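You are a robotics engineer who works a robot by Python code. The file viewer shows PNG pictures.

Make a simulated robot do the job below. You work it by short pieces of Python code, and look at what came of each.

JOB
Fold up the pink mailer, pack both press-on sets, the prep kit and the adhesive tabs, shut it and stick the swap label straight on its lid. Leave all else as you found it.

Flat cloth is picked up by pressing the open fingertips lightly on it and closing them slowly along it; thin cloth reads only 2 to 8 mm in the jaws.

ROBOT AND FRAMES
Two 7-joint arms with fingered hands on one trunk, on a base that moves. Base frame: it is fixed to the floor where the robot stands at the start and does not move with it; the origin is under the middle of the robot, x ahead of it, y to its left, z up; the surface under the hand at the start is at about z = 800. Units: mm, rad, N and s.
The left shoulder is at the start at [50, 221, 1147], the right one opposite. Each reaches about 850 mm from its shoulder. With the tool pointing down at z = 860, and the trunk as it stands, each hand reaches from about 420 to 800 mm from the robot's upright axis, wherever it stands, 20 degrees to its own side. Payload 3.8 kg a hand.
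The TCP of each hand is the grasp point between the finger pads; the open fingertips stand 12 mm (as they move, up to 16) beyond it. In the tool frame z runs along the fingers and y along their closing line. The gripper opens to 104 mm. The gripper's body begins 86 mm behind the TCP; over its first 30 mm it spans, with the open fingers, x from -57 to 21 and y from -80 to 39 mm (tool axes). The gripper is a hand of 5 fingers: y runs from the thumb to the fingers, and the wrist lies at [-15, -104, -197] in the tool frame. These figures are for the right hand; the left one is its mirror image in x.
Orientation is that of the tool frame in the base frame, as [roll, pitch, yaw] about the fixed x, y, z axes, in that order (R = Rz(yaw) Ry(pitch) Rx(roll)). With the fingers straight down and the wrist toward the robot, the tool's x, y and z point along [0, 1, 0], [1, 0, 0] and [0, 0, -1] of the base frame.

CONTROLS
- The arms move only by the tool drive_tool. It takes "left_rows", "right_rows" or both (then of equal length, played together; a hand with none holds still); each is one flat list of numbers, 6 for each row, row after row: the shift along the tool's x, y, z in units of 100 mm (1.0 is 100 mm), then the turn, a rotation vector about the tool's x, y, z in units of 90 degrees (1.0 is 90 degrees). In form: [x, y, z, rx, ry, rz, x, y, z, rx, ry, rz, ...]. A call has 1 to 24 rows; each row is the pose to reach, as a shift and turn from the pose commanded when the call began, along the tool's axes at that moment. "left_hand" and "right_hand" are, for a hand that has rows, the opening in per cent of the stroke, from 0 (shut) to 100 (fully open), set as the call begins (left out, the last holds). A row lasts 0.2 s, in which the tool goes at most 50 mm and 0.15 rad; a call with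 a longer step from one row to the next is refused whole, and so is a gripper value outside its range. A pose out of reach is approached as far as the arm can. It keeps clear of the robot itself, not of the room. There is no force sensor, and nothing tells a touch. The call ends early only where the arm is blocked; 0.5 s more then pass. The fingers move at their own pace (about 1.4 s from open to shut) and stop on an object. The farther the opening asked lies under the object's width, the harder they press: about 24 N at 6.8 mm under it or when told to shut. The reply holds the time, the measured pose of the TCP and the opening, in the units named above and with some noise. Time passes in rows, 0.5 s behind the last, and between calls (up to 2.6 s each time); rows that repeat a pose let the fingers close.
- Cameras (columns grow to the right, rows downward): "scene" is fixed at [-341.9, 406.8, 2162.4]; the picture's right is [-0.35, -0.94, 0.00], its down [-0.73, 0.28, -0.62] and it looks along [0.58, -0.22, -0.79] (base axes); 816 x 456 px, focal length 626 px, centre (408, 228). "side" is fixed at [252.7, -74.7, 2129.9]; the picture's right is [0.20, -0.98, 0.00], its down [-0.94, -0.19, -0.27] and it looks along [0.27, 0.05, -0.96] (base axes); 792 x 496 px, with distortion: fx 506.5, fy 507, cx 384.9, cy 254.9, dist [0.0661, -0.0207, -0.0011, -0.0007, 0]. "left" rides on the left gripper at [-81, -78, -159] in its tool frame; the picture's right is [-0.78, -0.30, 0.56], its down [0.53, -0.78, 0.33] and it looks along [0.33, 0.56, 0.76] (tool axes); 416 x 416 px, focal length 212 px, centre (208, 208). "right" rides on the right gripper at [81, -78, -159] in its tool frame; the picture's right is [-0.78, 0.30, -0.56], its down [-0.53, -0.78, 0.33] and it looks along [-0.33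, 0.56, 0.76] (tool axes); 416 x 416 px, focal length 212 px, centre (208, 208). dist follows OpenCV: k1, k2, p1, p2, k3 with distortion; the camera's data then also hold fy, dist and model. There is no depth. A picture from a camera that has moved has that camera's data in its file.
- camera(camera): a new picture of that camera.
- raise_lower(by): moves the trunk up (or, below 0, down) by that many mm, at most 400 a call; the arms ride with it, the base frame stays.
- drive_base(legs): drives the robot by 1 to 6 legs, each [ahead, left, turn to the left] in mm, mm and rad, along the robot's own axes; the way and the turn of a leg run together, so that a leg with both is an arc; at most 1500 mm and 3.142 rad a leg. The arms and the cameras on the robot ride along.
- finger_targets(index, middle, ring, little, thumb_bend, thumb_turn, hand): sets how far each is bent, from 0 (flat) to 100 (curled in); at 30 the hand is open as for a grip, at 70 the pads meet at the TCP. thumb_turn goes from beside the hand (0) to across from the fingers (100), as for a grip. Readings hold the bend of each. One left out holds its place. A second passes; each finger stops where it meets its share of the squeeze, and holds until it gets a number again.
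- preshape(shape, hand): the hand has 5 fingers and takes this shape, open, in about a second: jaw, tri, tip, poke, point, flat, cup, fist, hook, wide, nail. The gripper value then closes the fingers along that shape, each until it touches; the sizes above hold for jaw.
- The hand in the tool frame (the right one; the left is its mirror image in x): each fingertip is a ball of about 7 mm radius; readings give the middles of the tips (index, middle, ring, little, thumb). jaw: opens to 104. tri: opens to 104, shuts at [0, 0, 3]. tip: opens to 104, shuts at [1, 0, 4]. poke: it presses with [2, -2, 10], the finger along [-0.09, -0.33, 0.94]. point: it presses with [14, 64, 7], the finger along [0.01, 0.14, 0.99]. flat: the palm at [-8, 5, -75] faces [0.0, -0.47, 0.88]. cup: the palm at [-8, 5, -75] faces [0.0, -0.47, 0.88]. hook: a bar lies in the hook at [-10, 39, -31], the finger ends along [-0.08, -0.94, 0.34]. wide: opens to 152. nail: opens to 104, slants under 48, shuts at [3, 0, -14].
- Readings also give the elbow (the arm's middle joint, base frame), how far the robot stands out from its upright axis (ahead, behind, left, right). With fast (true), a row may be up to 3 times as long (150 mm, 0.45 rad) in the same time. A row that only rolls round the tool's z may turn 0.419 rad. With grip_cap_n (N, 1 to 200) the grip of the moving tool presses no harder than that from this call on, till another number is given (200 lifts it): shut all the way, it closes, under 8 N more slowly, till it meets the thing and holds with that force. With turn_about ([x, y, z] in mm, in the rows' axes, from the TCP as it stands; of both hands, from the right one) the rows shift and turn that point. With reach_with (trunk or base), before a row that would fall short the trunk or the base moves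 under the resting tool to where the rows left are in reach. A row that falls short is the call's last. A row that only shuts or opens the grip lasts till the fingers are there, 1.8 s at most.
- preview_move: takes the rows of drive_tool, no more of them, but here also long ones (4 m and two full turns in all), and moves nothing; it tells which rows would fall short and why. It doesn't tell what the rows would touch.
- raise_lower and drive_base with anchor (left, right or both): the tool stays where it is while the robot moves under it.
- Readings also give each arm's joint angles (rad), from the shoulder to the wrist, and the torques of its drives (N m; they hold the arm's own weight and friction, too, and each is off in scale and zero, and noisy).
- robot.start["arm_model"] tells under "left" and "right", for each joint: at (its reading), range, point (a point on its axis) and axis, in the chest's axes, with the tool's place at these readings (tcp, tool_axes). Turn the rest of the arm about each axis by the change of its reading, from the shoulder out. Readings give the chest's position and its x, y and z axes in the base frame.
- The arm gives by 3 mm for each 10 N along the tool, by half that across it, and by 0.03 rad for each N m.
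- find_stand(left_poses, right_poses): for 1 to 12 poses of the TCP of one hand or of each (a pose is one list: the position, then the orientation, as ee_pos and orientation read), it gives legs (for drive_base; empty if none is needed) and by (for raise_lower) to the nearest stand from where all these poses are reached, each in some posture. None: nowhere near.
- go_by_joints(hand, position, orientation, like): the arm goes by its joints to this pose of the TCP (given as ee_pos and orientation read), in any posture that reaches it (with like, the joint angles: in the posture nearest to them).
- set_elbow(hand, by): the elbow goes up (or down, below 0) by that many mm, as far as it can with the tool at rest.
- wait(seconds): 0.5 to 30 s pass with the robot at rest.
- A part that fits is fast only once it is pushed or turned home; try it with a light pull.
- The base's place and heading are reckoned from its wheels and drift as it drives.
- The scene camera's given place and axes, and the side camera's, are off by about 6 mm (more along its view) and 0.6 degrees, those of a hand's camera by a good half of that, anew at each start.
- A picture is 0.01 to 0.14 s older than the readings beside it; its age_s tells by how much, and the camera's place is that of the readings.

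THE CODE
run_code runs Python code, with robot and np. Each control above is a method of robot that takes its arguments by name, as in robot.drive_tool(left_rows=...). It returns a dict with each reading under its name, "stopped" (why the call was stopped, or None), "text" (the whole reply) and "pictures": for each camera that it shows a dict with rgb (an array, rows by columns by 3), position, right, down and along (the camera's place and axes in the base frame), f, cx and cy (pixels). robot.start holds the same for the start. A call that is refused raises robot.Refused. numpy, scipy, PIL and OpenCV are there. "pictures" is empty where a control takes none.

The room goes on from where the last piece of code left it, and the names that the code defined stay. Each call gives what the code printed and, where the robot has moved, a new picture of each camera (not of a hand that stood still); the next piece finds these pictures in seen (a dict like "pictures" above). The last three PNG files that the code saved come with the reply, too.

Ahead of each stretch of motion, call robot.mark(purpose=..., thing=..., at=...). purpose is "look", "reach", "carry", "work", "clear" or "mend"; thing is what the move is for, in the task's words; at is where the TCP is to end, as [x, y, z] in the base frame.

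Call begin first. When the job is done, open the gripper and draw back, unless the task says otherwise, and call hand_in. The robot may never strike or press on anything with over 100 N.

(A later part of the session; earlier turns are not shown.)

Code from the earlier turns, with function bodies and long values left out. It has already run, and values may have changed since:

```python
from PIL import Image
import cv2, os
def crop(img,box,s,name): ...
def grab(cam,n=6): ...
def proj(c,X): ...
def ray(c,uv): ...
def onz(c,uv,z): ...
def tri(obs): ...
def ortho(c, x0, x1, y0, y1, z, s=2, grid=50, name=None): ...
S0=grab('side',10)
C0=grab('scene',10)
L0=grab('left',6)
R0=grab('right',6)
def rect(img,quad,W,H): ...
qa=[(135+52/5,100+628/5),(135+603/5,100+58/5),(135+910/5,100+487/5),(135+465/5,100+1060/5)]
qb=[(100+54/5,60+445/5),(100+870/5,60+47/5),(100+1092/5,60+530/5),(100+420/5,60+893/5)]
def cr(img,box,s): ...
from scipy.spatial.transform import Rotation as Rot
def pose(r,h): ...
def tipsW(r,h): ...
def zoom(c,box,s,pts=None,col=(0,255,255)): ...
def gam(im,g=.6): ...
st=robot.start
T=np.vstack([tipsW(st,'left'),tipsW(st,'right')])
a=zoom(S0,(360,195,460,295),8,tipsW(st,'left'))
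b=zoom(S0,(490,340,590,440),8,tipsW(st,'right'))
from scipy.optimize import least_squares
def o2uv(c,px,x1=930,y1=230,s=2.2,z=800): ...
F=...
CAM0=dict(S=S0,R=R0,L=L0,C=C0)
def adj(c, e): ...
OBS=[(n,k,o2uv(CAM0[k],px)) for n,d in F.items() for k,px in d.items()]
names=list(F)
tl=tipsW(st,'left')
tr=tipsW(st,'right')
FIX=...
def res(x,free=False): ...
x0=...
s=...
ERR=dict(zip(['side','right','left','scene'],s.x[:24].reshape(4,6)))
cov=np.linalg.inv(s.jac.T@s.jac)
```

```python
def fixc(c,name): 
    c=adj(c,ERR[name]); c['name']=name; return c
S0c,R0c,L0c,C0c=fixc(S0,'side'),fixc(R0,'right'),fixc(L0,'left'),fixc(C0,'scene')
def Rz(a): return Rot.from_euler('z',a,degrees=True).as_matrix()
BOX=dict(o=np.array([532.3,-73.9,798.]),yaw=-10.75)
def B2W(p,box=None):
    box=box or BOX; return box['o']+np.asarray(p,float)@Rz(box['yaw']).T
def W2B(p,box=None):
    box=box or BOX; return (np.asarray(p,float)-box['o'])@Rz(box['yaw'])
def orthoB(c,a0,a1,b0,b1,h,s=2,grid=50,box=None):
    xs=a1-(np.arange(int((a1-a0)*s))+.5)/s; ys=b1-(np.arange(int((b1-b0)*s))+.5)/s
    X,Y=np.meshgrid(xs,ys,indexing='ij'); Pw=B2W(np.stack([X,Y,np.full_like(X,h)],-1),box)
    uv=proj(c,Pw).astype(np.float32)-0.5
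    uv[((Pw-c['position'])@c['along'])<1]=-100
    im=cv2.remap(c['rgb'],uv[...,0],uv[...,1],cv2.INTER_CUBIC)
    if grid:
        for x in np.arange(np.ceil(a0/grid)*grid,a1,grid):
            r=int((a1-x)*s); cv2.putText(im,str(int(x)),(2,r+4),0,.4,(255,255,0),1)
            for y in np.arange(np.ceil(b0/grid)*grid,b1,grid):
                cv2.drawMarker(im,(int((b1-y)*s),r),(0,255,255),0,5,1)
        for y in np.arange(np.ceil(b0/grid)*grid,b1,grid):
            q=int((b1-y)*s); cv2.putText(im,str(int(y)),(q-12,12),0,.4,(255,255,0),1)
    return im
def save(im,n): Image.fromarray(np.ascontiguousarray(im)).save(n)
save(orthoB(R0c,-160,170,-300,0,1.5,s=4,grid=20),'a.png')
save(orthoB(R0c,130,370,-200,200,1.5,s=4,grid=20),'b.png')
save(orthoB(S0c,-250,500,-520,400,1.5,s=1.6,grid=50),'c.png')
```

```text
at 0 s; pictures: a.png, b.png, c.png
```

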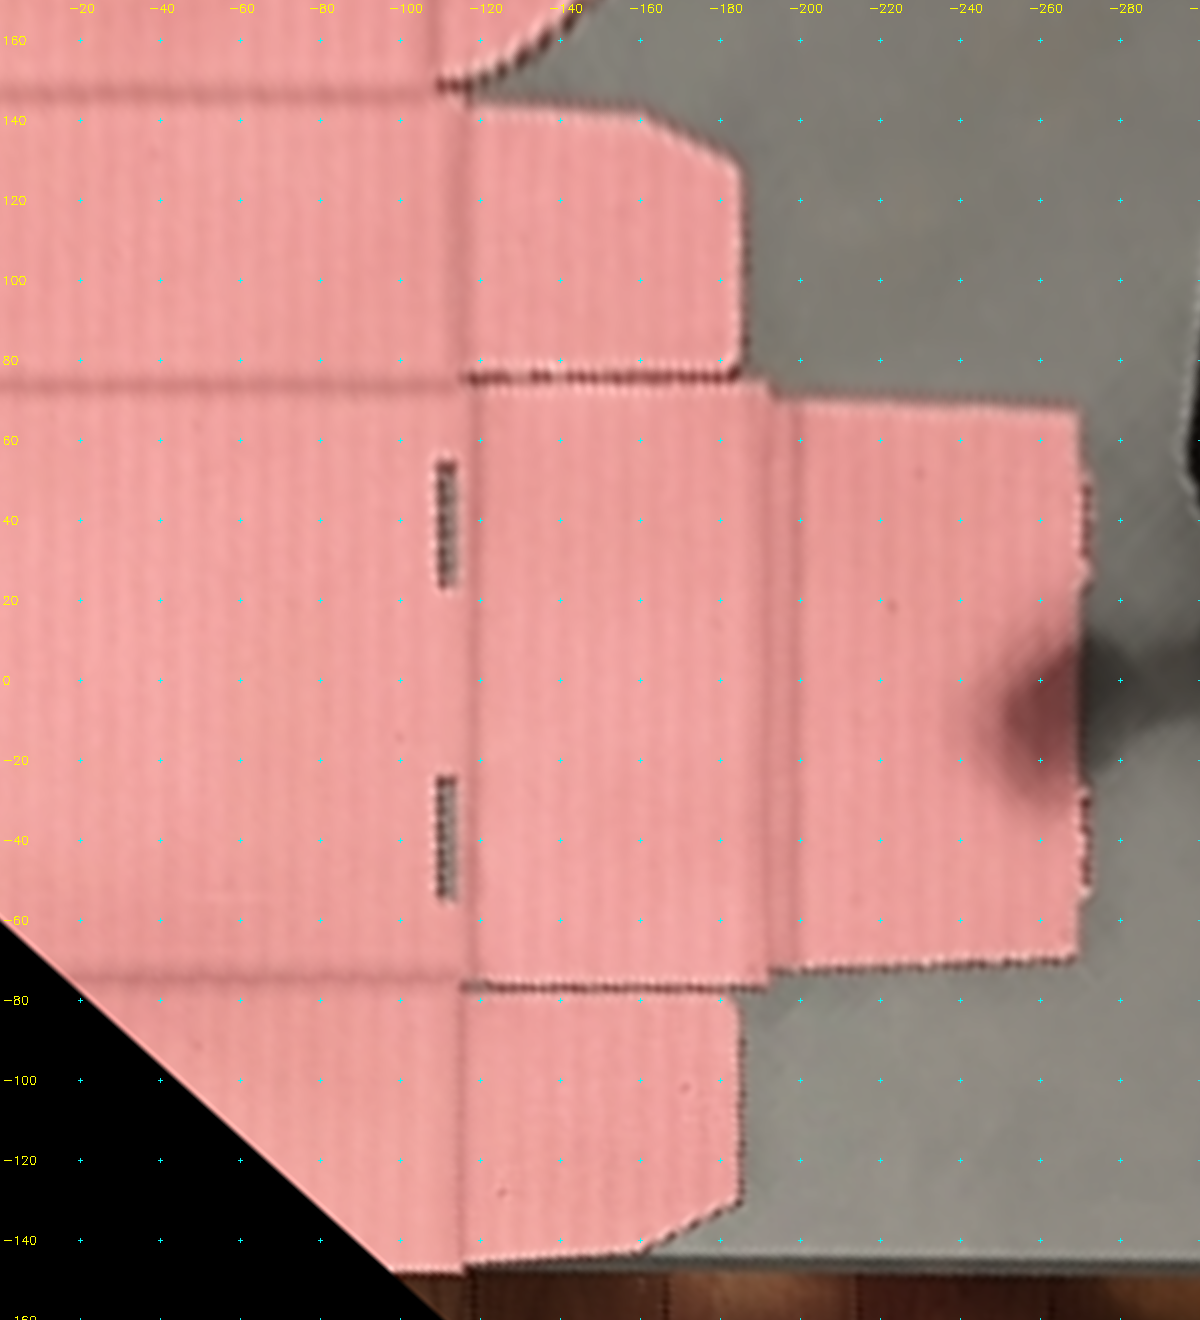

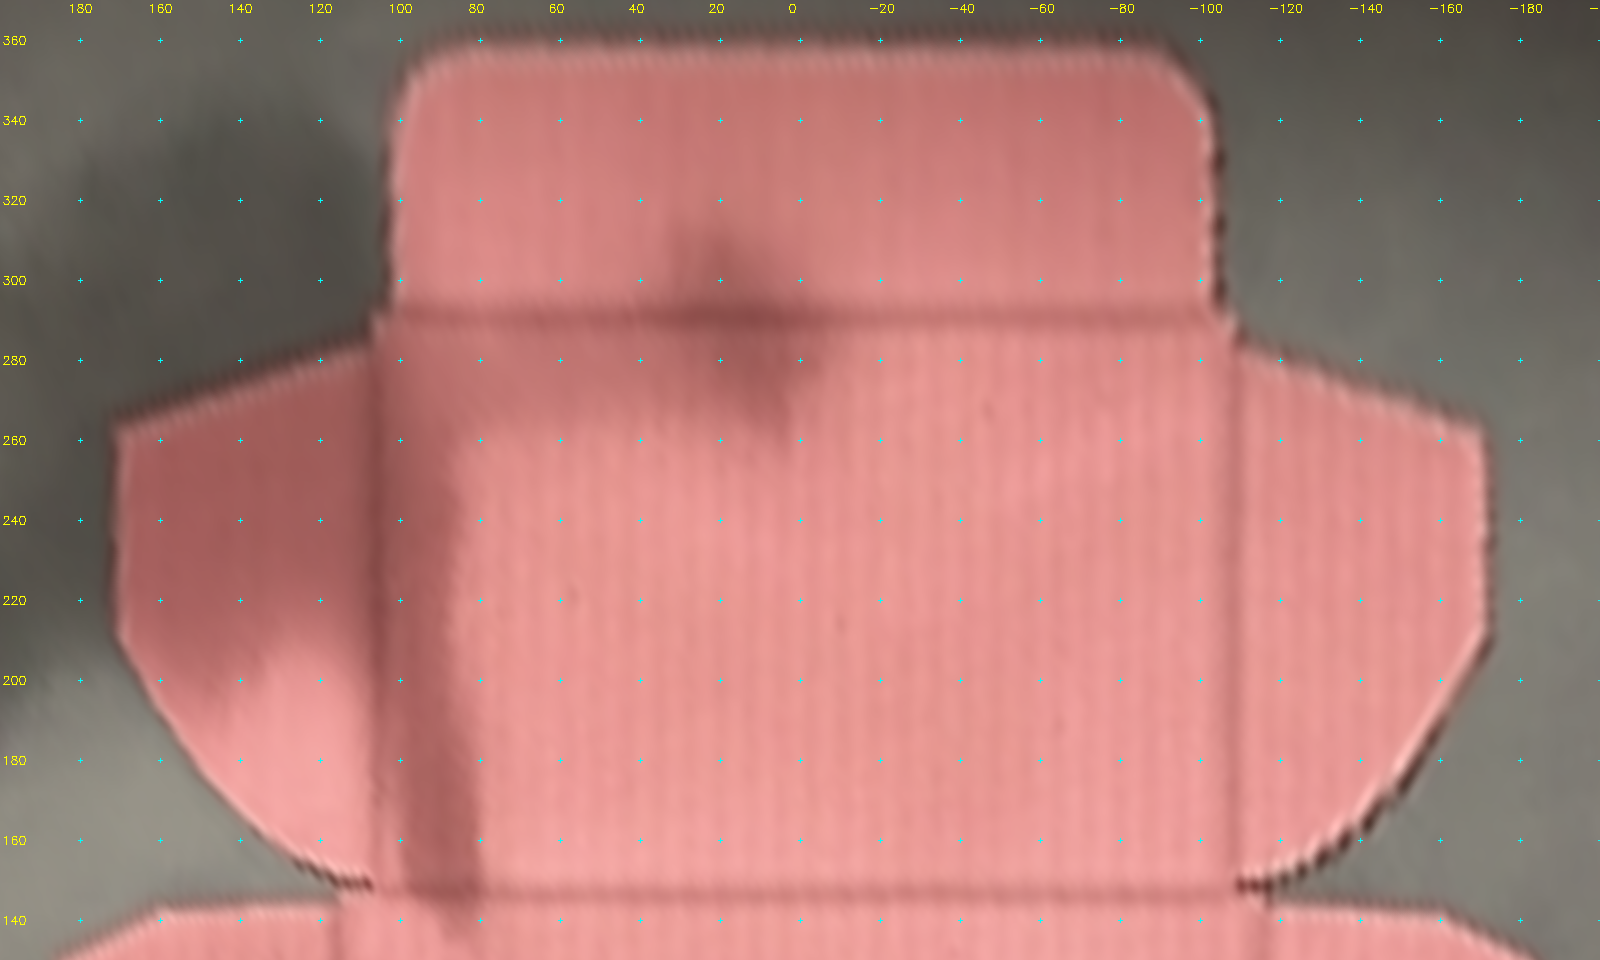

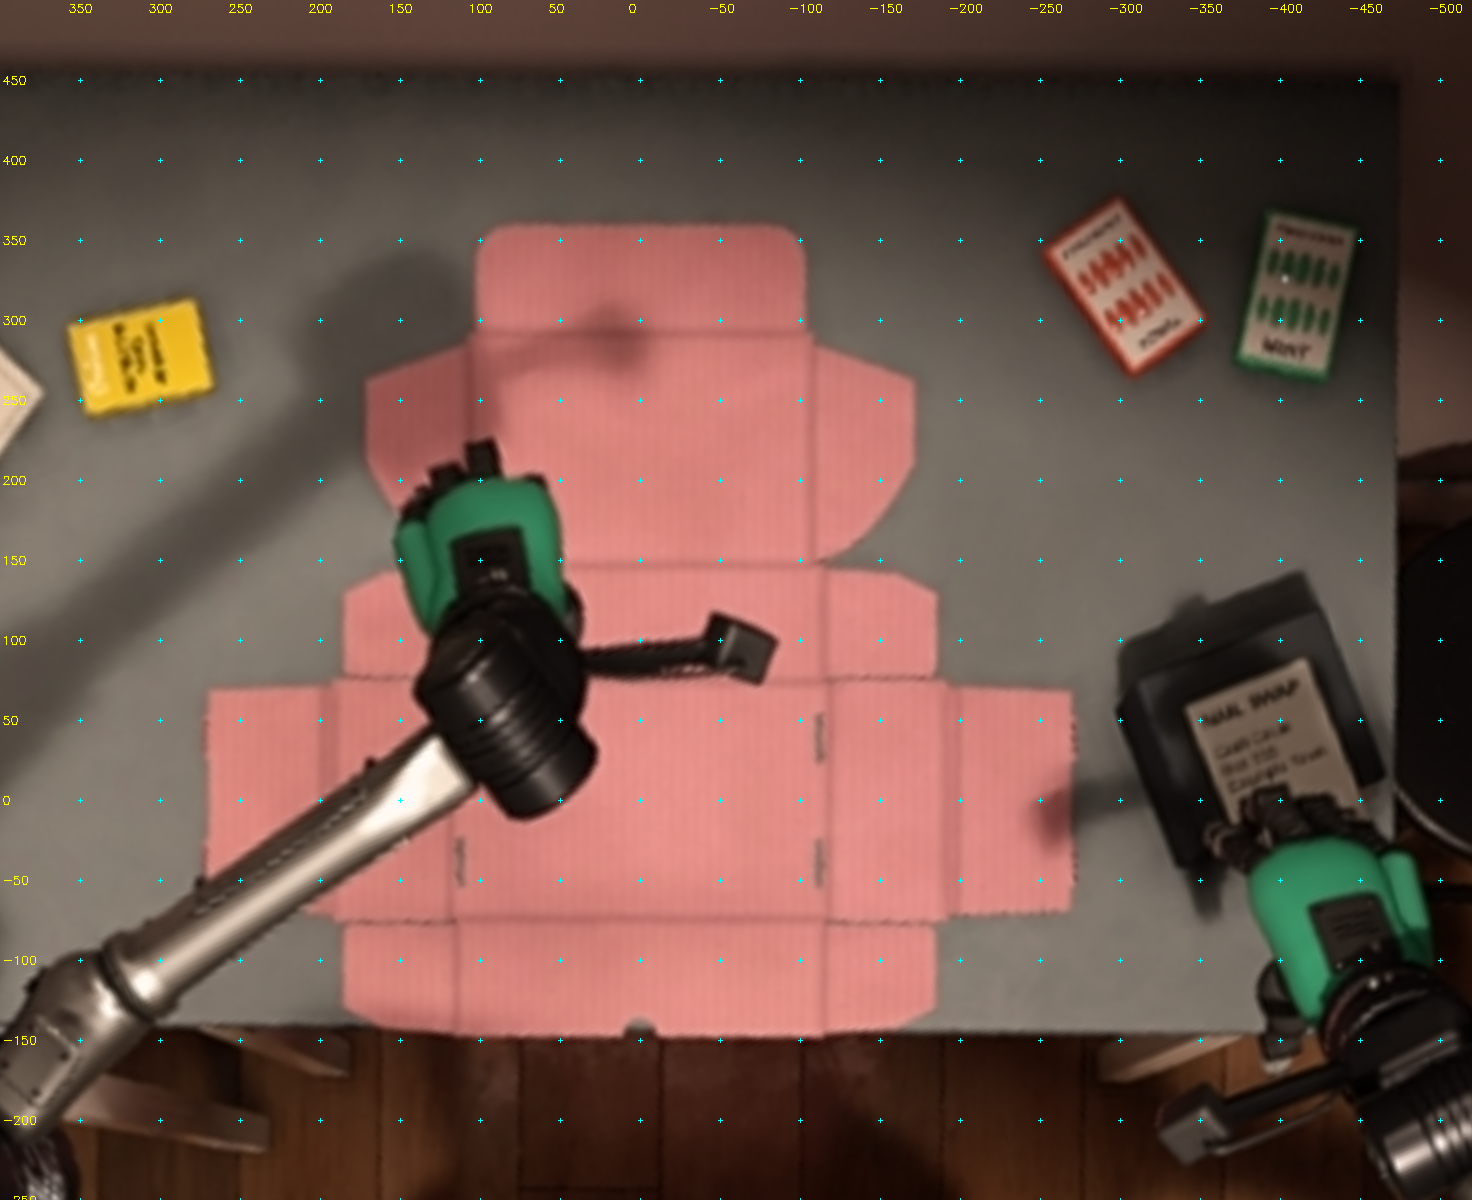

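```python
r=robot.camera(camera='left'); print(r.keys()); print(r['text'])
rs=[robot.camera(camera='left') for i in range(12)]
if 'left_ee_pos' in r:
    for k in ['left_ee_pos','right_ee_pos','left_orientation','left_joint torques','left_joint angles','chest position','robot x, y, heading']:
        A=np.array([q[k] for q in rs]); print(k,A.mean(0).round(3),A.std(0).round(3))
print([q['pictures']['left']['position'] for q in rs[:4]])
print(robot.preview_move(right_rows=[0,0,1,0,0,0]))
```

```text
dict_keys(['stopped', 'text', 'taken', 'pictures'])
taken
[array([ 504.1, -123.5, 1221.4]), array([ 504.1, -123.5, 1221.4]), array([ 504.1, -123.5, 1221.4]), array([ 504.1, -123.5, 1221.4])]
{'stopped': None, 'text': 'every row is in reach\nright fingertips at the last pose, as now bent (base frame): [[407.0, -360.0, 951.0], [408.0, -377.0, 950.0], [408.0, -394.0, 954.0], [406.0, -409.0, 973.0], [290.0, -366.0, 952.0]]', 'every row is in reach': '', 'right fingertips at the last pose, as now bent (base frame)': [[407.0, -360.0, 951.0], [408.0, -377.0, 950.0], [408.0, -394.0, 954.0], [406.0, -409.0, 973.0], [290.0, -366.0, 952.0]], 'pictures': {}}
at 0 s; pictures: scene, side
```

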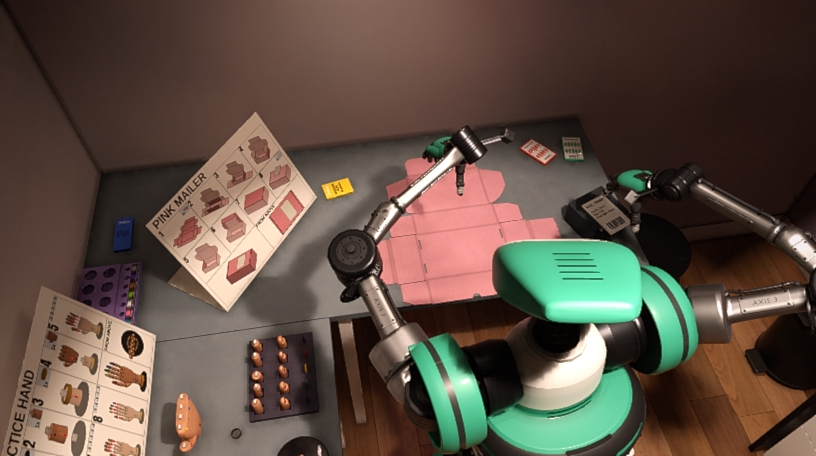

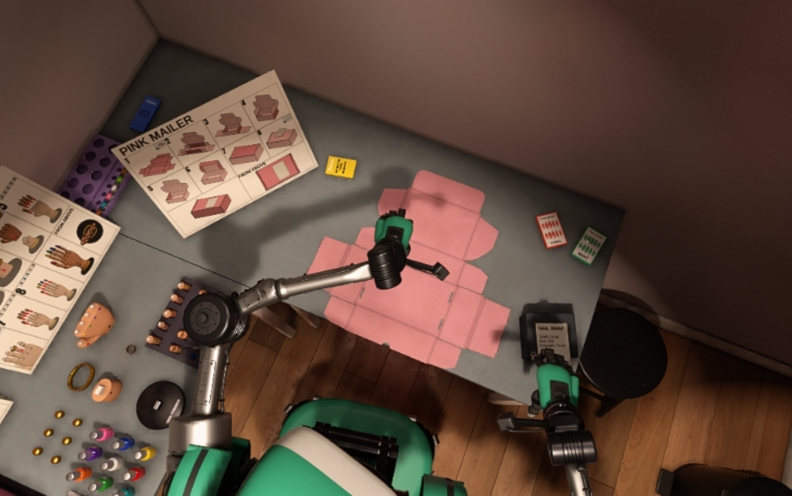

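```python
TAB=dict(o=BOX['o'].copy(),yaw=-10.75)
save(gam(orthoB(S0c,-700,500,-100,1150,0,s=1.1,grid=100),.7),'a.png')
save(gam(orthoB(C0c,-700,500,-100,1150,0,s=1.1,grid=100),.7),'b.png')
for a,b in zip(qa,qb): 
    X,e=tri([(C0c,a),(S0c,b)]); print(X.round(0),W2B(X).round(0),e)
def Rtool(yaw=0,pitch=0,roll=0,frame=0):
    # natural: fingers down, wrist to robot. pitch>0 tips the fingers forward, roll>0 tips them to the left, then yaw
    R0_=np.array([[0,1,0],[1,0,0],[0,0,-1.]])
    return Rz(yaw+frame)@Rot.from_euler('x',roll,degrees=True).as_matrix()@Rot.from_euler('y',-pitch,degrees=True).as_matrix()@R0_
def P6(p,R): return [float(x) for x in list(p)+list(Rot.from_matrix(R).as_euler('xyz'))]
for yaw in (80,45):
    print(robot.find_stand(left_poses=[P6([905,765,808],Rtool(yaw))])['text'])
print(robot.find_stand(right_poses=[P6([763,-255,805],Rtool(-10))])['text'])
print(robot.find_stand(right_poses=[P6([380,-100,805],Rtool(-10))])['text'])
print(robot.find_stand(right_poses=[P6([380,-100,805],Rtool(-10)),P6([763,-255,805],Rtool(-10))])['text'])
```

```text
[ 678.  655. 1063.] [  7. 743. 265.] [array([-0.1, -0.1]), array([0.1, 0.1])]
[ 960.  346. 1065.] [342. 492. 267.] [array([0.1, 0.1]), array([-0.1, -0.1])]
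[851. 244. 802.] [254. 372.   4.] [array([-0.2, -0.1]), array([0.1, 0.2])]
[565. 552. 802.] [-84. 621.   4.] [array([-0.1, -0.1]), array([0.1, 0.1])]
legs: None
by: None
legs: None
by: None
legs: [[75.0, 0.0, 0.0]]
by: -100.0
legs: []
by: 0.0
legs: [[75.0, -150.0, 0.0]]
by: -100.0
at 0 s; pictures: scene, side, a.png, b.png
```

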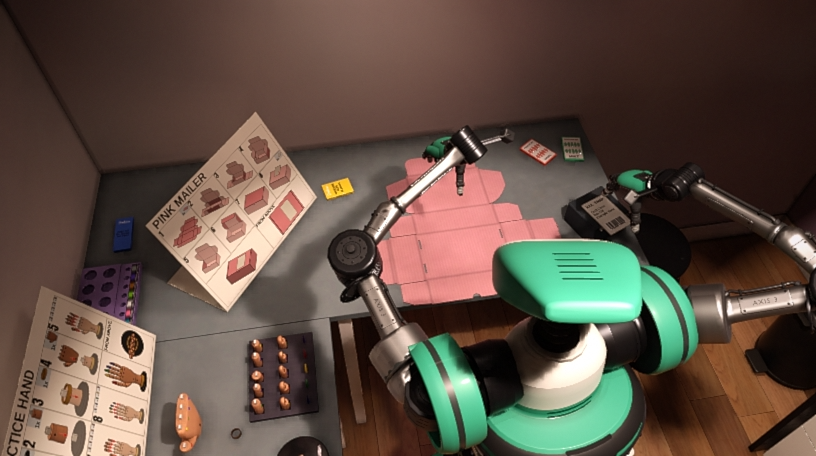

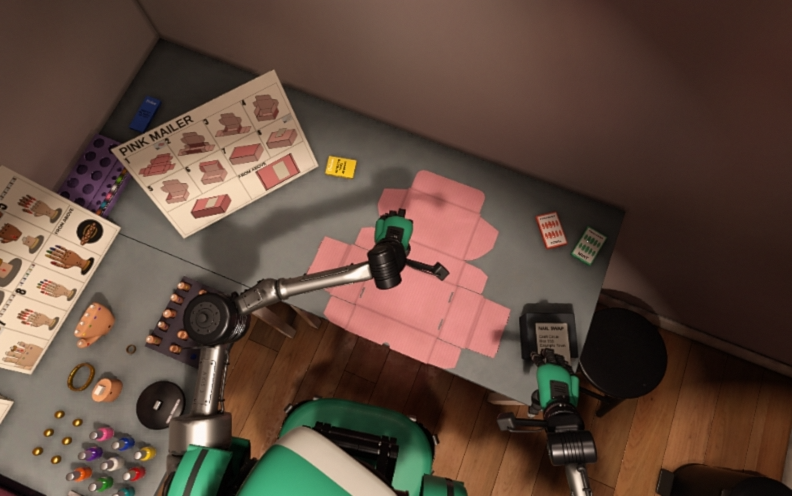

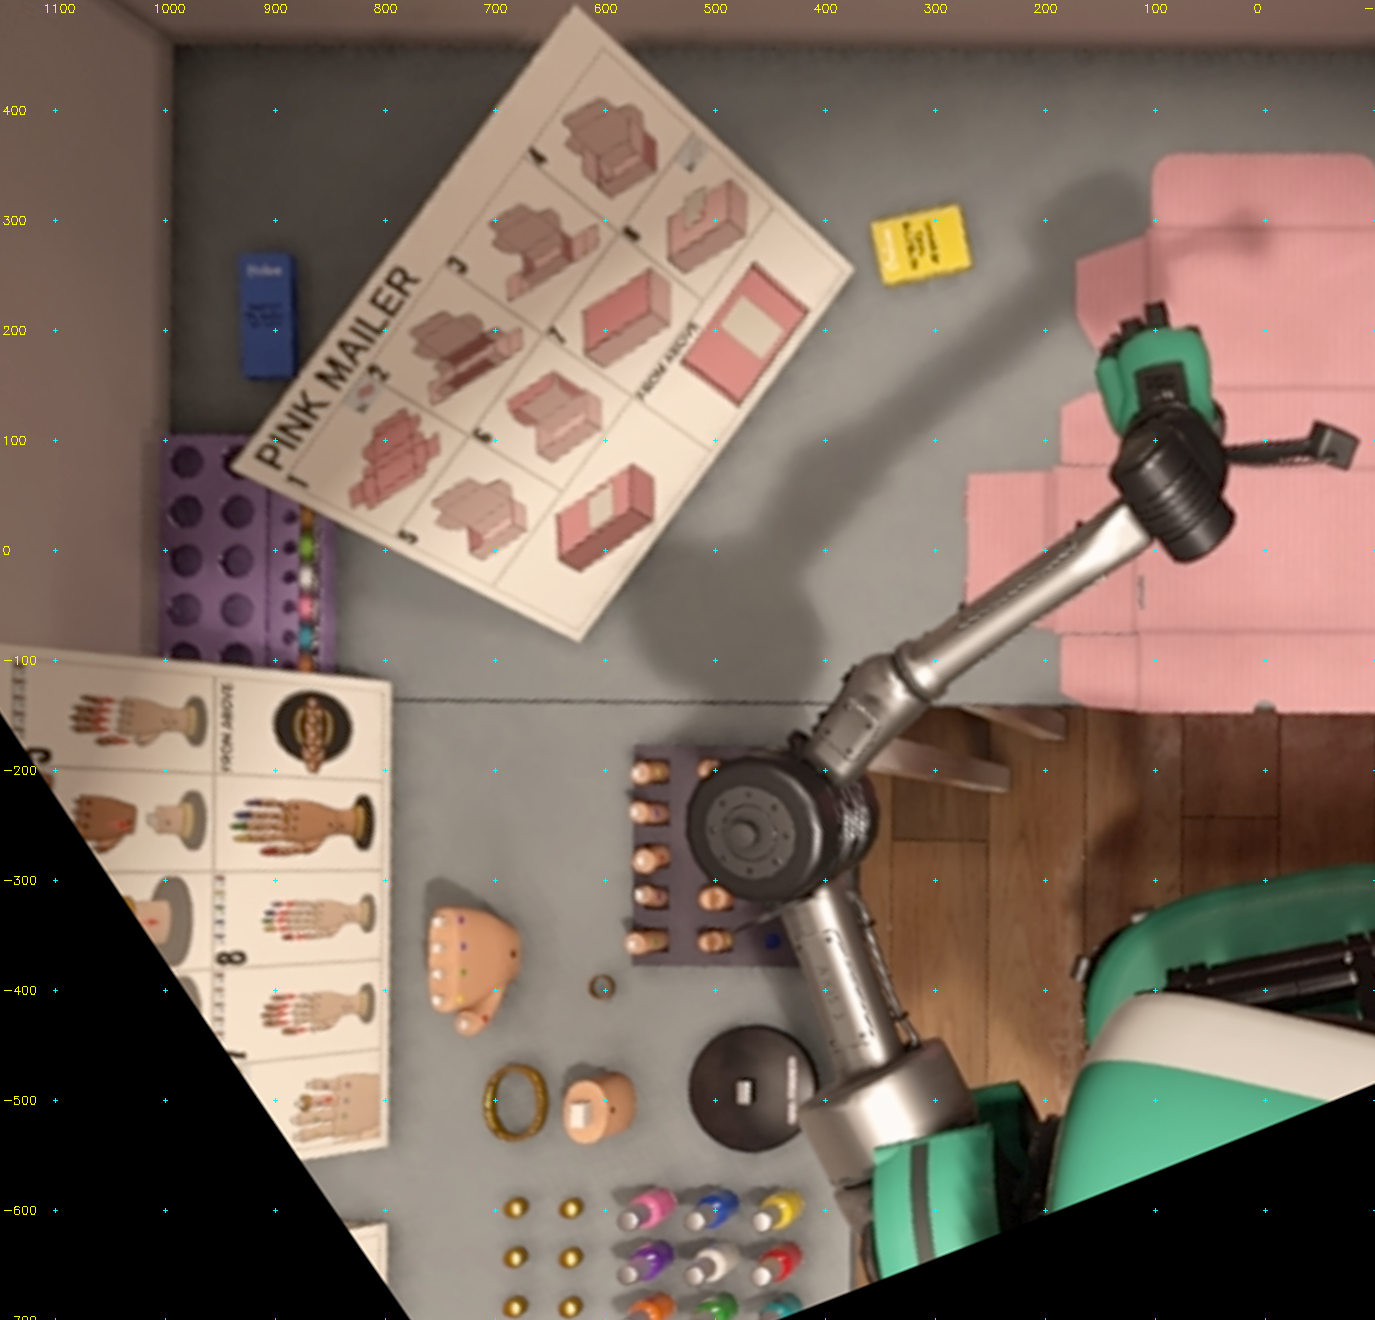

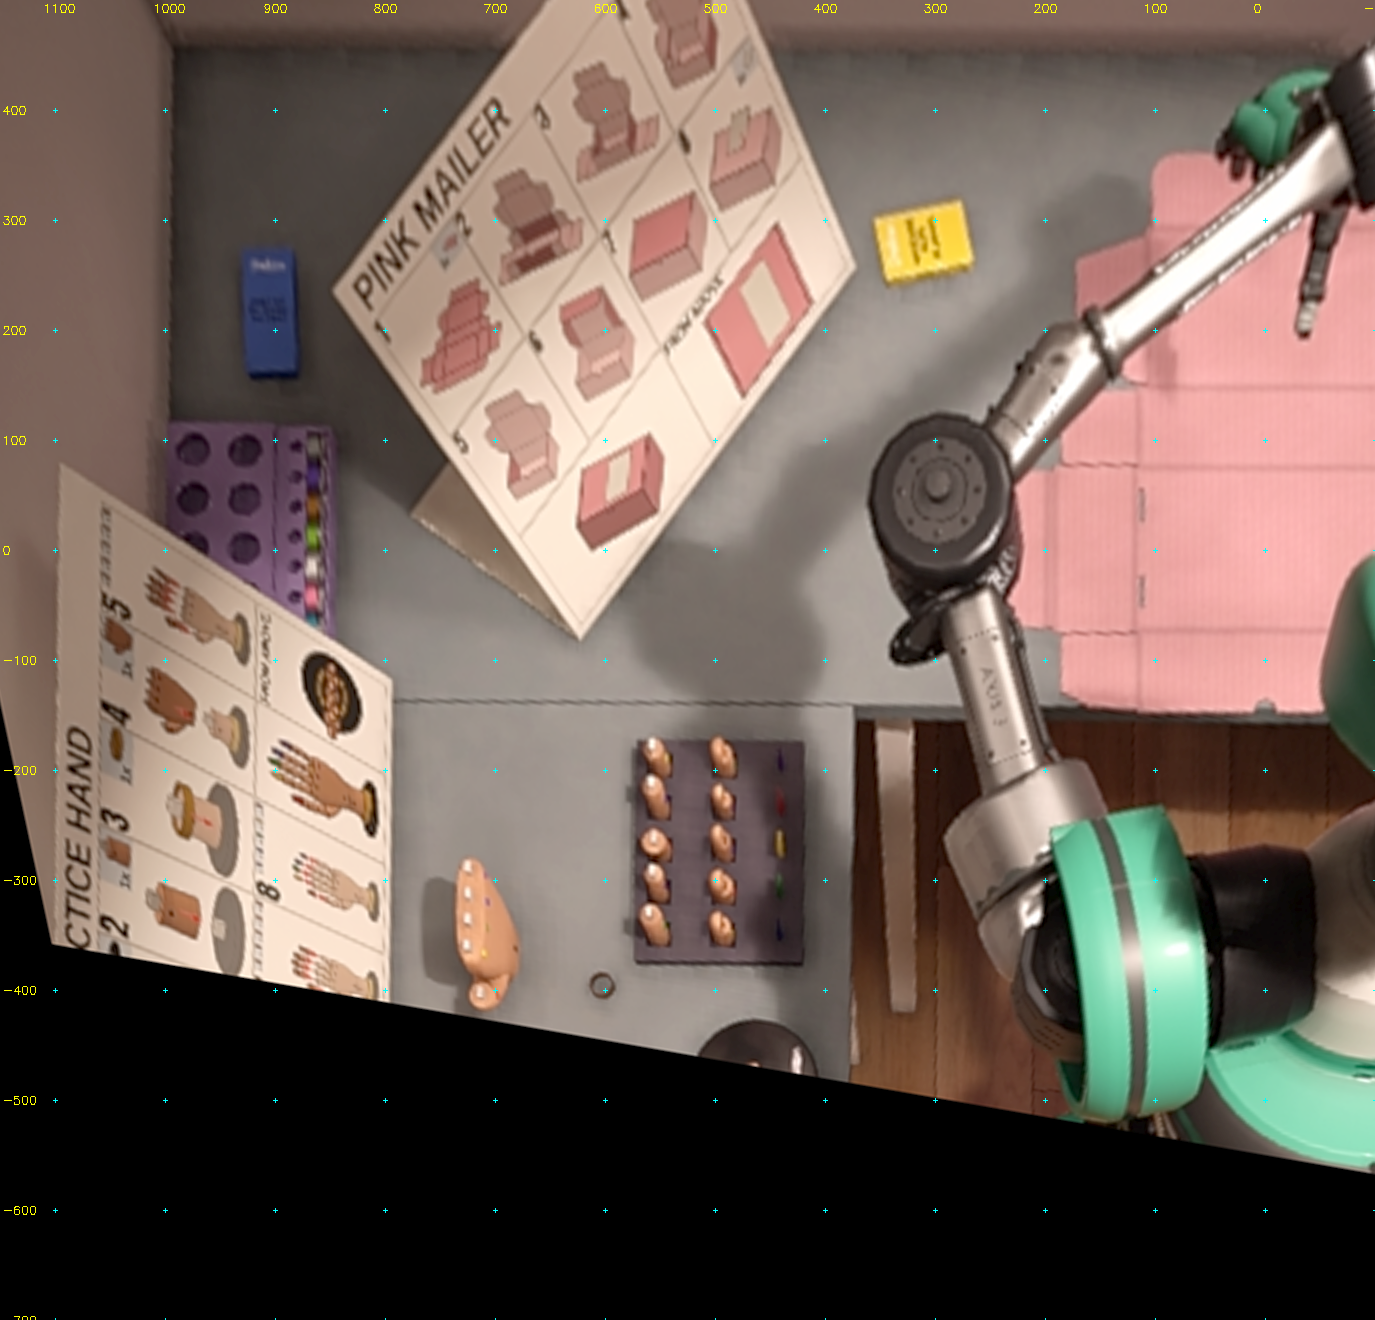

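```python
from scipy.spatial.transform import Slerp
AM=robot.start['arm_model']; LAST=dict(robot.start)
def chest(r=None):
    r=r or LAST; A=np.array(r['chest axes']).T; u,_,vt=np.linalg.svd(A); return np.array(r['chest position'],float),u@vt
_AM={h:dict(at=np.array(AM[h]['at']),pt=np.array(AM[h]['point']),ax=np.array(AM[h]['axis'])/np.linalg.norm(AM[h]['axis'],axis=1)[:,None],
     tcp=np.array(AM[h]['tcp']),R=Rot.from_matrix(np.array(AM[h]['tool_axes']).T).as_matrix(),rg=np.array(AM[h]['range'])) for h in AM}
def rodr(w,t):
    K=np.array([[0,-w[2],w[1]],[w[2],0,-w[0]],[-w[1],w[0],0]]); return np.eye(3)+np.sin(t)*K+(1-np.cos(t))*K@K
def fk(h,q,ch=None):
    m=_AM[h]; t,R=ch or chest(); pts=[];axs=[]
    for i in range(7):
        pts.append(t+R@m['pt'][i]); axs.append(R@m['ax'][i])
        Ri=rodr(m['ax'][i],q[i]-m['at'][i]); t=t+R@(m['pt'][i]-Ri@m['pt'][i]); R=R@Ri
    return t+R@m['tcp'],R@m['R'],np.array(pts),np.array(axs)
def ik(h,p,R,q0=None,ch=None,it=80,bias=.02):
    m=_AM[h]; q=np.array(q0 if q0 is not None else LAST[h+'_joint angles'],float); ch=ch or chest(); mid=m['rg'].mean(1); hw=np.diff(m['rg'])[:,0]/2
    for k in range(it):
        P_,R_,pts,axs=fk(h,q,ch); e=np.r_[(p-P_)/200,Rot.from_matrix(R@R_.T).as_rotvec()]
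        J=np.vstack([np.cross(axs,P_-pts).T/200,axs.T]); Jp=J.T@np.linalg.inv(J@J.T+1e-3*np.eye(6))
        dq=Jp@e+(np.eye(7)-Jp@J)@(-bias*8*((q-mid)/hw)**5)*(k<it-10)
        dq*=min(1,.25/np.abs(dq).max()); q=np.clip(q+dq,m['rg'][:,0]+.02,m['rg'][:,1]-.02)
    P_,R_,pts,axs=fk(h,q,ch)
    return q,np.linalg.norm(p-P_),np.degrees(Rot.from_matrix(R@R_.T).magnitude()),pts
CMD={h:pose(LAST,h) for h in ('left','right')}
def sync(h=None):
    for k in ([h] if h else ['left','right']): CMD[k]=pose(LAST,k)
def rowsof(h,ps):
    p0,R0_=CMD[h]; out=[]
    for p,R in ps: out+=list(R0_.T@(np.asarray(p)-p0)/100)+list(Rot.from_matrix(R0_.T@R).as_rotvec()/(np.pi/2))
    return [float(x) for x in out]
def seglen(A,B,step,rs): return max(np.linalg.norm(np.asarray(A[0])-B[0])/step,Rot.from_matrix(A[1].T@B[1]).magnitude()/rs)
def lerp(A,B,t): return (np.asarray(A[0])*(1-t)+np.asarray(B[0])*t, A[1]@Rot.from_rotvec(Rot.from_matrix(A[1].T@B[1]).as_rotvec()*t).as_matrix())
def path(h,wps,step=40,rs=.13,n=None,start=None):
    W=[start or CMD[h]]+[(np.asarray(w[0],float),w[1]) for w in wps]
    st_=[w[2] if len(w)>2 else step for w in wps]
    L=np.array([max(seglen(W[i],W[i+1],st_[i],rs),1e-6) for i in range(len(wps))]); C=np.r_[0,np.cumsum(L)]
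    n=max(n or 0,int(np.ceil(C[-1]-1e-6)),1); out=[]
    for s in np.linspace(0,C[-1],n+1)[1:]:
        i=min(np.searchsorted(C,s,'right')-1,len(L)-1); out.append(lerp(W[i],W[i+1],min(1,(s-C[i])/L[i])))
    return out
def note_(r):
    for k,v in r.items():
        if k not in('pictures',): LAST[k]=v
    return r
def report(hs=('left','right')):
    for h in hs:
        p,R=pose(LAST,h); d=p-CMD[h][0]
        print(h,'box',W2B(p).round(1),'err(box ax)',(d@Rz(BOX['yaw'])).round(1),'rot',np.degrees(Rot.from_matrix(R@CMD[h][1].T).as_rotvec()).round(1),'open',LAST[h+'_opening'],'q',np.round(LAST[h+'_joint angles'],2),'tq',LAST[h+'_joint torques'])
        print('   tips box',W2B(tipsW(LAST,h)).round(1).tolist(),'bend',LAST[h+'_bend'])
PICS=[]
def play(left=None,right=None,lh=None,rh=None,quiet=False,**kw):
    n=max(len(left or []),len(right or []))
    if left: left=list(left)+[left[-1]]*(n-len(left))
    if right: right=list(right)+[right[-1]]*(n-len(right))
    k=int(np.ceil(n/24)); cuts=np.linspace(0,n,k+1).round().astype(int)
    for i0,i1 in zip(cuts[:-1],cuts[1:]):
        a=dict(kw)
        if left: a['left_rows']=rowsof('left',left[i0:i1])
        if right: a['right_rows']=rowsof('right',right[i0:i1])
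        if i0==0:
            if lh is not None: a['left_hand']=lh
            if rh is not None: a['right_hand']=rh
        r=note_(robot.drive_tool(**a))
        if left: CMD['left']=left[i1-1]
        if right: CMD['right']=right[i1-1]
        if r['pictures']: PICS.append({c:fixc(v,c) for c,v in r['pictures'].items()})
        if r['stopped']:
            print('STOPPED',r['stopped']); print(r['text']); raise RuntimeError('stopped')
    extra=[l for l in r['text'].split('\n') if not any(l.startswith(s) for s in ('clock','left_','right_','trunk travel','robot x','stands out','chest '))]
    if extra: print(extra)
    if not quiet: report([h for h,v in (('left',left),('right',right)) if v])
    return r
def prev(left=None,right=None):
    a={}
    n=max(len(left or []),len(right or []))
    for h,v in (('left',left),('right',right)):
        if v:
            v=list(v)+[v[-1]]*(n-len(v)); idx=np.unique(np.linspace(0,n-1,min(n,24)).round().astype(int)); a[h+'_rows']=rowsof(h,[v[i] for i in idx])
    t=robot.preview_move(**a)['text']; print('\n'.join(l for l in t.split('\n') if 'fingertips' not in l)); return t
def RB(yaw=0,pitch=0,roll=0): return Rtool(yaw,pitch,roll,BOX['yaw'])
def at(pt_box,R,off=(0,0,0)): return (B2W(pt_box)-R@np.asarray(off,float),R)
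def cam(name,n=3): return fixc(grab(name,n),name)
# mailer model
TH=1.7
def mir(P_): return [(a,-b) for a,b in P_]
PAN={'base':(None,None,None,[(-74.2,-118.5),(74.2,-118.5),(74.2,118.5),(-74.2,118.5)]),
 'front':('base',(-74.2,0),(0,1),[(-74.2,-115.5),(-147.5,-115.5),(-147.5,115.5),(-74.2,115.5)]),
 'back':('base',(74.2,0),(0,-1),[(74.2,-115.5),(146.8,-115.5),(146.8,115.5),(74.2,115.5)]),
 'lid':('back',(146.8,0),(0,-1),[(146.8,-107.5),(290.7,-107.5),(290.7,107.5),(146.8,107.5)]),
 'tuck':('lid',(290.7,0),(0,-1),[(290.7,-103),(342,-103),(354,-98),(359.5,-86),(359.5,86),(354,98),(342,103),(290.7,103)])}
for s_,nm in ((1,'L'),(-1,'R')):
    f=lambda P_:[(a,b*s_) for a,b in P_]; d=(s_,0)
    PAN['fe'+nm]=('front',(0,115.5*s_),d,f([(-77,115.5),(-77,182),(-81,185),(-130.5,185),(-143,160),(-145.5,115.5)]))
    PAN['be'+nm]=('back',(0,115.5*s_),d,f([(77,115.5),(77,182),(81,185),(130,185),(142.5,160),(145,115.5)]))
    PAN['out'+nm]=('base',(0,118.5*s_),d,f([(-75.5,118.5),(-75.5,192),(75.5,192),(75.5,118.5)]))
    PAN['sp'+nm]=('out'+nm,(0,192*s_),d,f([(-71.5,192),(-71.5,199),(71.5,199),(71.5,192)]))
    PAN['in'+nm]=('sp'+nm,(0,199*s_),d,f([(-71.5,199),(-69,269.5),(-53,269.5),(-52,272),(-26,272),(-25,269.5),(25,269.5),(26,272),(52,272),(53,269.5),(69,269.5),(71.5,199)]))
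    PAN['fl'+nm]=('lid',(0,107.5*s_),d,f([(149.5,107.5),(151,120),(159,136),(176,151),(211,171.5),(263,171.5),(285,107.5)]))
ANG={k:0. for k in PAN}
def panT(k,ang):
    par,pt,d,_=PAN[k]
    if par is None: return np.zeros(3),np.eye(3)
    t,R=panT(par,ang); Ri=rodr(np.array([d[0],d[1],0.]),np.radians(ang.get(k,0))); c=np.array([pt[0],pt[1],TH/2])
    return t+R@(c-Ri@c),R@Ri
def panP(k,ab,ang=None,h=TH/2):
    t,R=panT(k,ang or ANG); ab=np.atleast_2d(np.array(ab,float)); return t+np.c_[ab,np.full(len(ab),h)]@R.T
def overlay(c,ang=None,s=3,box=None,keys=None,tips=True,g=.8,bx=None,extra=None):
    ang=ang or ANG; H,W=c['rgb'].shape[:2]; x0,y0,x1,y1=box or (0,0,W,H)
    im=gam(cv2.resize(c['rgb'][y0:y1,x0:x1],None,fx=s,fy=s,interpolation=cv2.INTER_CUBIC),g)
    def line(Q,col):
        for A,B in zip(Q,np.roll(Q,-1,0)):
            X=A+(B-A)*np.linspace(0,1,int(np.linalg.norm(B-A)/4)+2)[:,None]; X=X[(X-c['position'])@c['along']>15]
            for u in (proj(c,X)-[x0,y0])*s if len(X) else []:
                if np.abs(u).max()<5000: cv2.circle(im,(int(u[0]),int(u[1])),1,col,-1)
    for k in (PAN if keys is None else keys): line(B2W(panP(k,PAN[k][3],ang),bx),(0,255,255) if k[:2] not in('fe','be','fl') else (255,255,0))
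    for Q in extra or []: line(np.array(Q),(0,255,0))
    if tips:
        for h in ('left','right'):
            for P_ in tipsW(LAST,h):
                dd=(P_-c['position'])@c['along']
                if dd>30: u=(proj(c,P_)-[x0,y0])*s; cv2.circle(im,(int(u[0]),int(u[1])),int(7*c['f']/dd*s),(0,255,0),1)
    return im
save(overlay(R0c,s=3),'a.png')
for h in ('left','right'): print(fk(h,LAST[h+'_joint angles'])[0],fk(h,LAST[h+'_joint angles'])[2].round(0))
c0=chest()
for dz,dx in ((0,0),(-100,0),(-100,40)):
    ch=(c0[0]+[dx,0,dz],c0[1])
    for nm,h,ps in (('scoop far','right',at((235,-75,10),RB(0))),('front','right',at((-150,0,10),RB(0))),('front y45','right',at((-150,0,10),RB(45))),('hold','left',at((-80,100,15),RB(0))),('hold90','left',at((-20,60,15),RB(-90)))):
        q,e,er,pts=ik(h,*ps,ch=ch,it=150); print(dz,dx,nm,q.round(2),round(e,1),round(er,1),'elbow',pts[3].round(0))
```

```text
[ 582.40762542  -42.26862209 1062.6833692 ] [[  51.  152. 1146.]
 [  51.  221. 1146.]
 [ 135.  241. 1157.]
 [ 339.  262. 1186.]
 [ 402.  177. 1212.]
 [ 478.  -27. 1260.]
 [ 511.  -27. 1216.]]
[ 349.30447118 -366.78525983 1053.55719088] [[  51. -153. 1146.]
 [  51. -222. 1146.]
 [   5. -283. 1189.]
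 [ -76. -439. 1297.]
 [  33. -437. 1293.]
 [ 245. -382. 1251.]
 [ 278. -382. 1207.]]
0 0 scoop far [-1.13  2.55  0.81  0.97  1.47 -0.6   1.1 ] 213.8 19.4 elbow [ 299. -368. 1201.]
0 0 front [-1.13  2.55  0.93  2.28  0.75 -1.39  2.26] 84.8 11.5 elbow [ 300. -366. 1204.]
0 0 front y45 [ 0.68  0.82 -1.05  2.29  0.49 -1.22  0.67] 0.0 0.0 elbow [ 176. -417.  967.]
0 0 hold [ 1.58  0.67 -1.85  2.03 -2.5   1.15 -1.68] 0.0 0.0 elbow [ 295.  379. 1105.]
0 0 hold90 [ 1.23  0.23 -1.11  1.03 -1.56  1.3  -2.98] 50.4 75.3 elbow [ 314.  262. 1024.]
-100 0 scoop far [-1.13  2.55  1.    0.96  1.5  -0.81  0.92] 151.2 14.0 elbow [ 300. -365. 1106.]
-100 0 front [-1.1   2.55  1.16  2.36  1.01 -1.49  2.07] 16.3 3.2 elbow [ 298. -363. 1118.]
-100 0 front y45 [-0.81  2.41  0.83  2.41  0.94 -0.75  1.36] 0.0 0.0 elbow [ 252. -399. 1165.]
-100 0 hold [ 1.81  0.71 -1.77  2.12 -2.23  1.23 -1.76] 0.0 0.0 elbow [ 291.  388. 1063.]
-100 0 hold90 [ 1.33  0.28 -1.02  1.19 -1.55  1.45 -2.98] 43.8 65.4 elbow [323. 276. 953.]
-100 40 scoop far [-1.13  2.55  1.01  1.17  1.38 -0.84  1.06] 78.8 7.6 elbow [ 340. -365. 1106.]
-100 40 front [-1.13  2.55  1.2   2.47  1.01 -1.58  2.17] 19.3 4.1 elbow [ 340. -363. 1112.]
-100 40 front y45 [-0.79  2.4   0.83  2.49  0.87 -0.83  1.47] 22.1 2.5 elbow [ 287. -403. 1167.]
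-100 40 hold [ 1.82  0.73 -1.79  2.26 -2.26  1.3  -1.66] 0.0 0.0 elbow [ 326.  395. 1065.]
-100 40 hold90 [ 1.27  0.39 -1.03  1.45 -1.55  1.42 -2.98] 38.5 57.5 elbow [350. 308. 939.]
at 0 s; pictures: a.png
```

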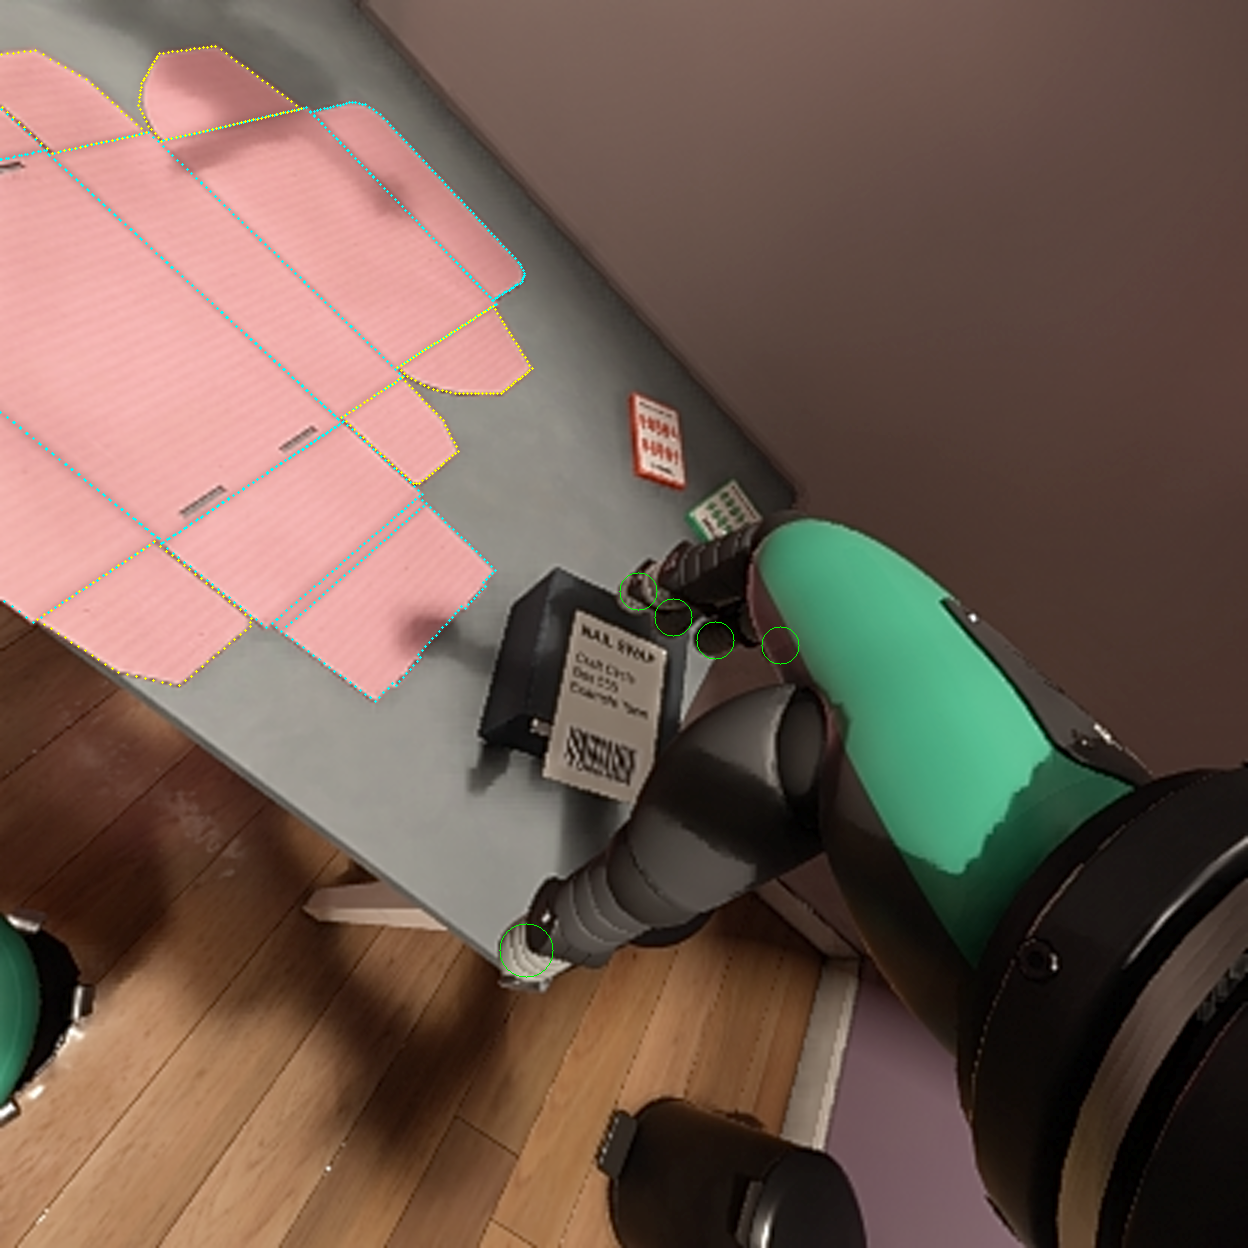

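```python
a=zoom(R0c,(145,175,245,275),9); b=zoom(C0c,(550,170,650,270),9)
save(gam(np.hstack([a,b]),.55),'a.png')
save(gam(zoom(S0c,(500,285,600,385),9),.55),'b.png')
```

```text
at 0 s; pictures: a.png, b.png
```

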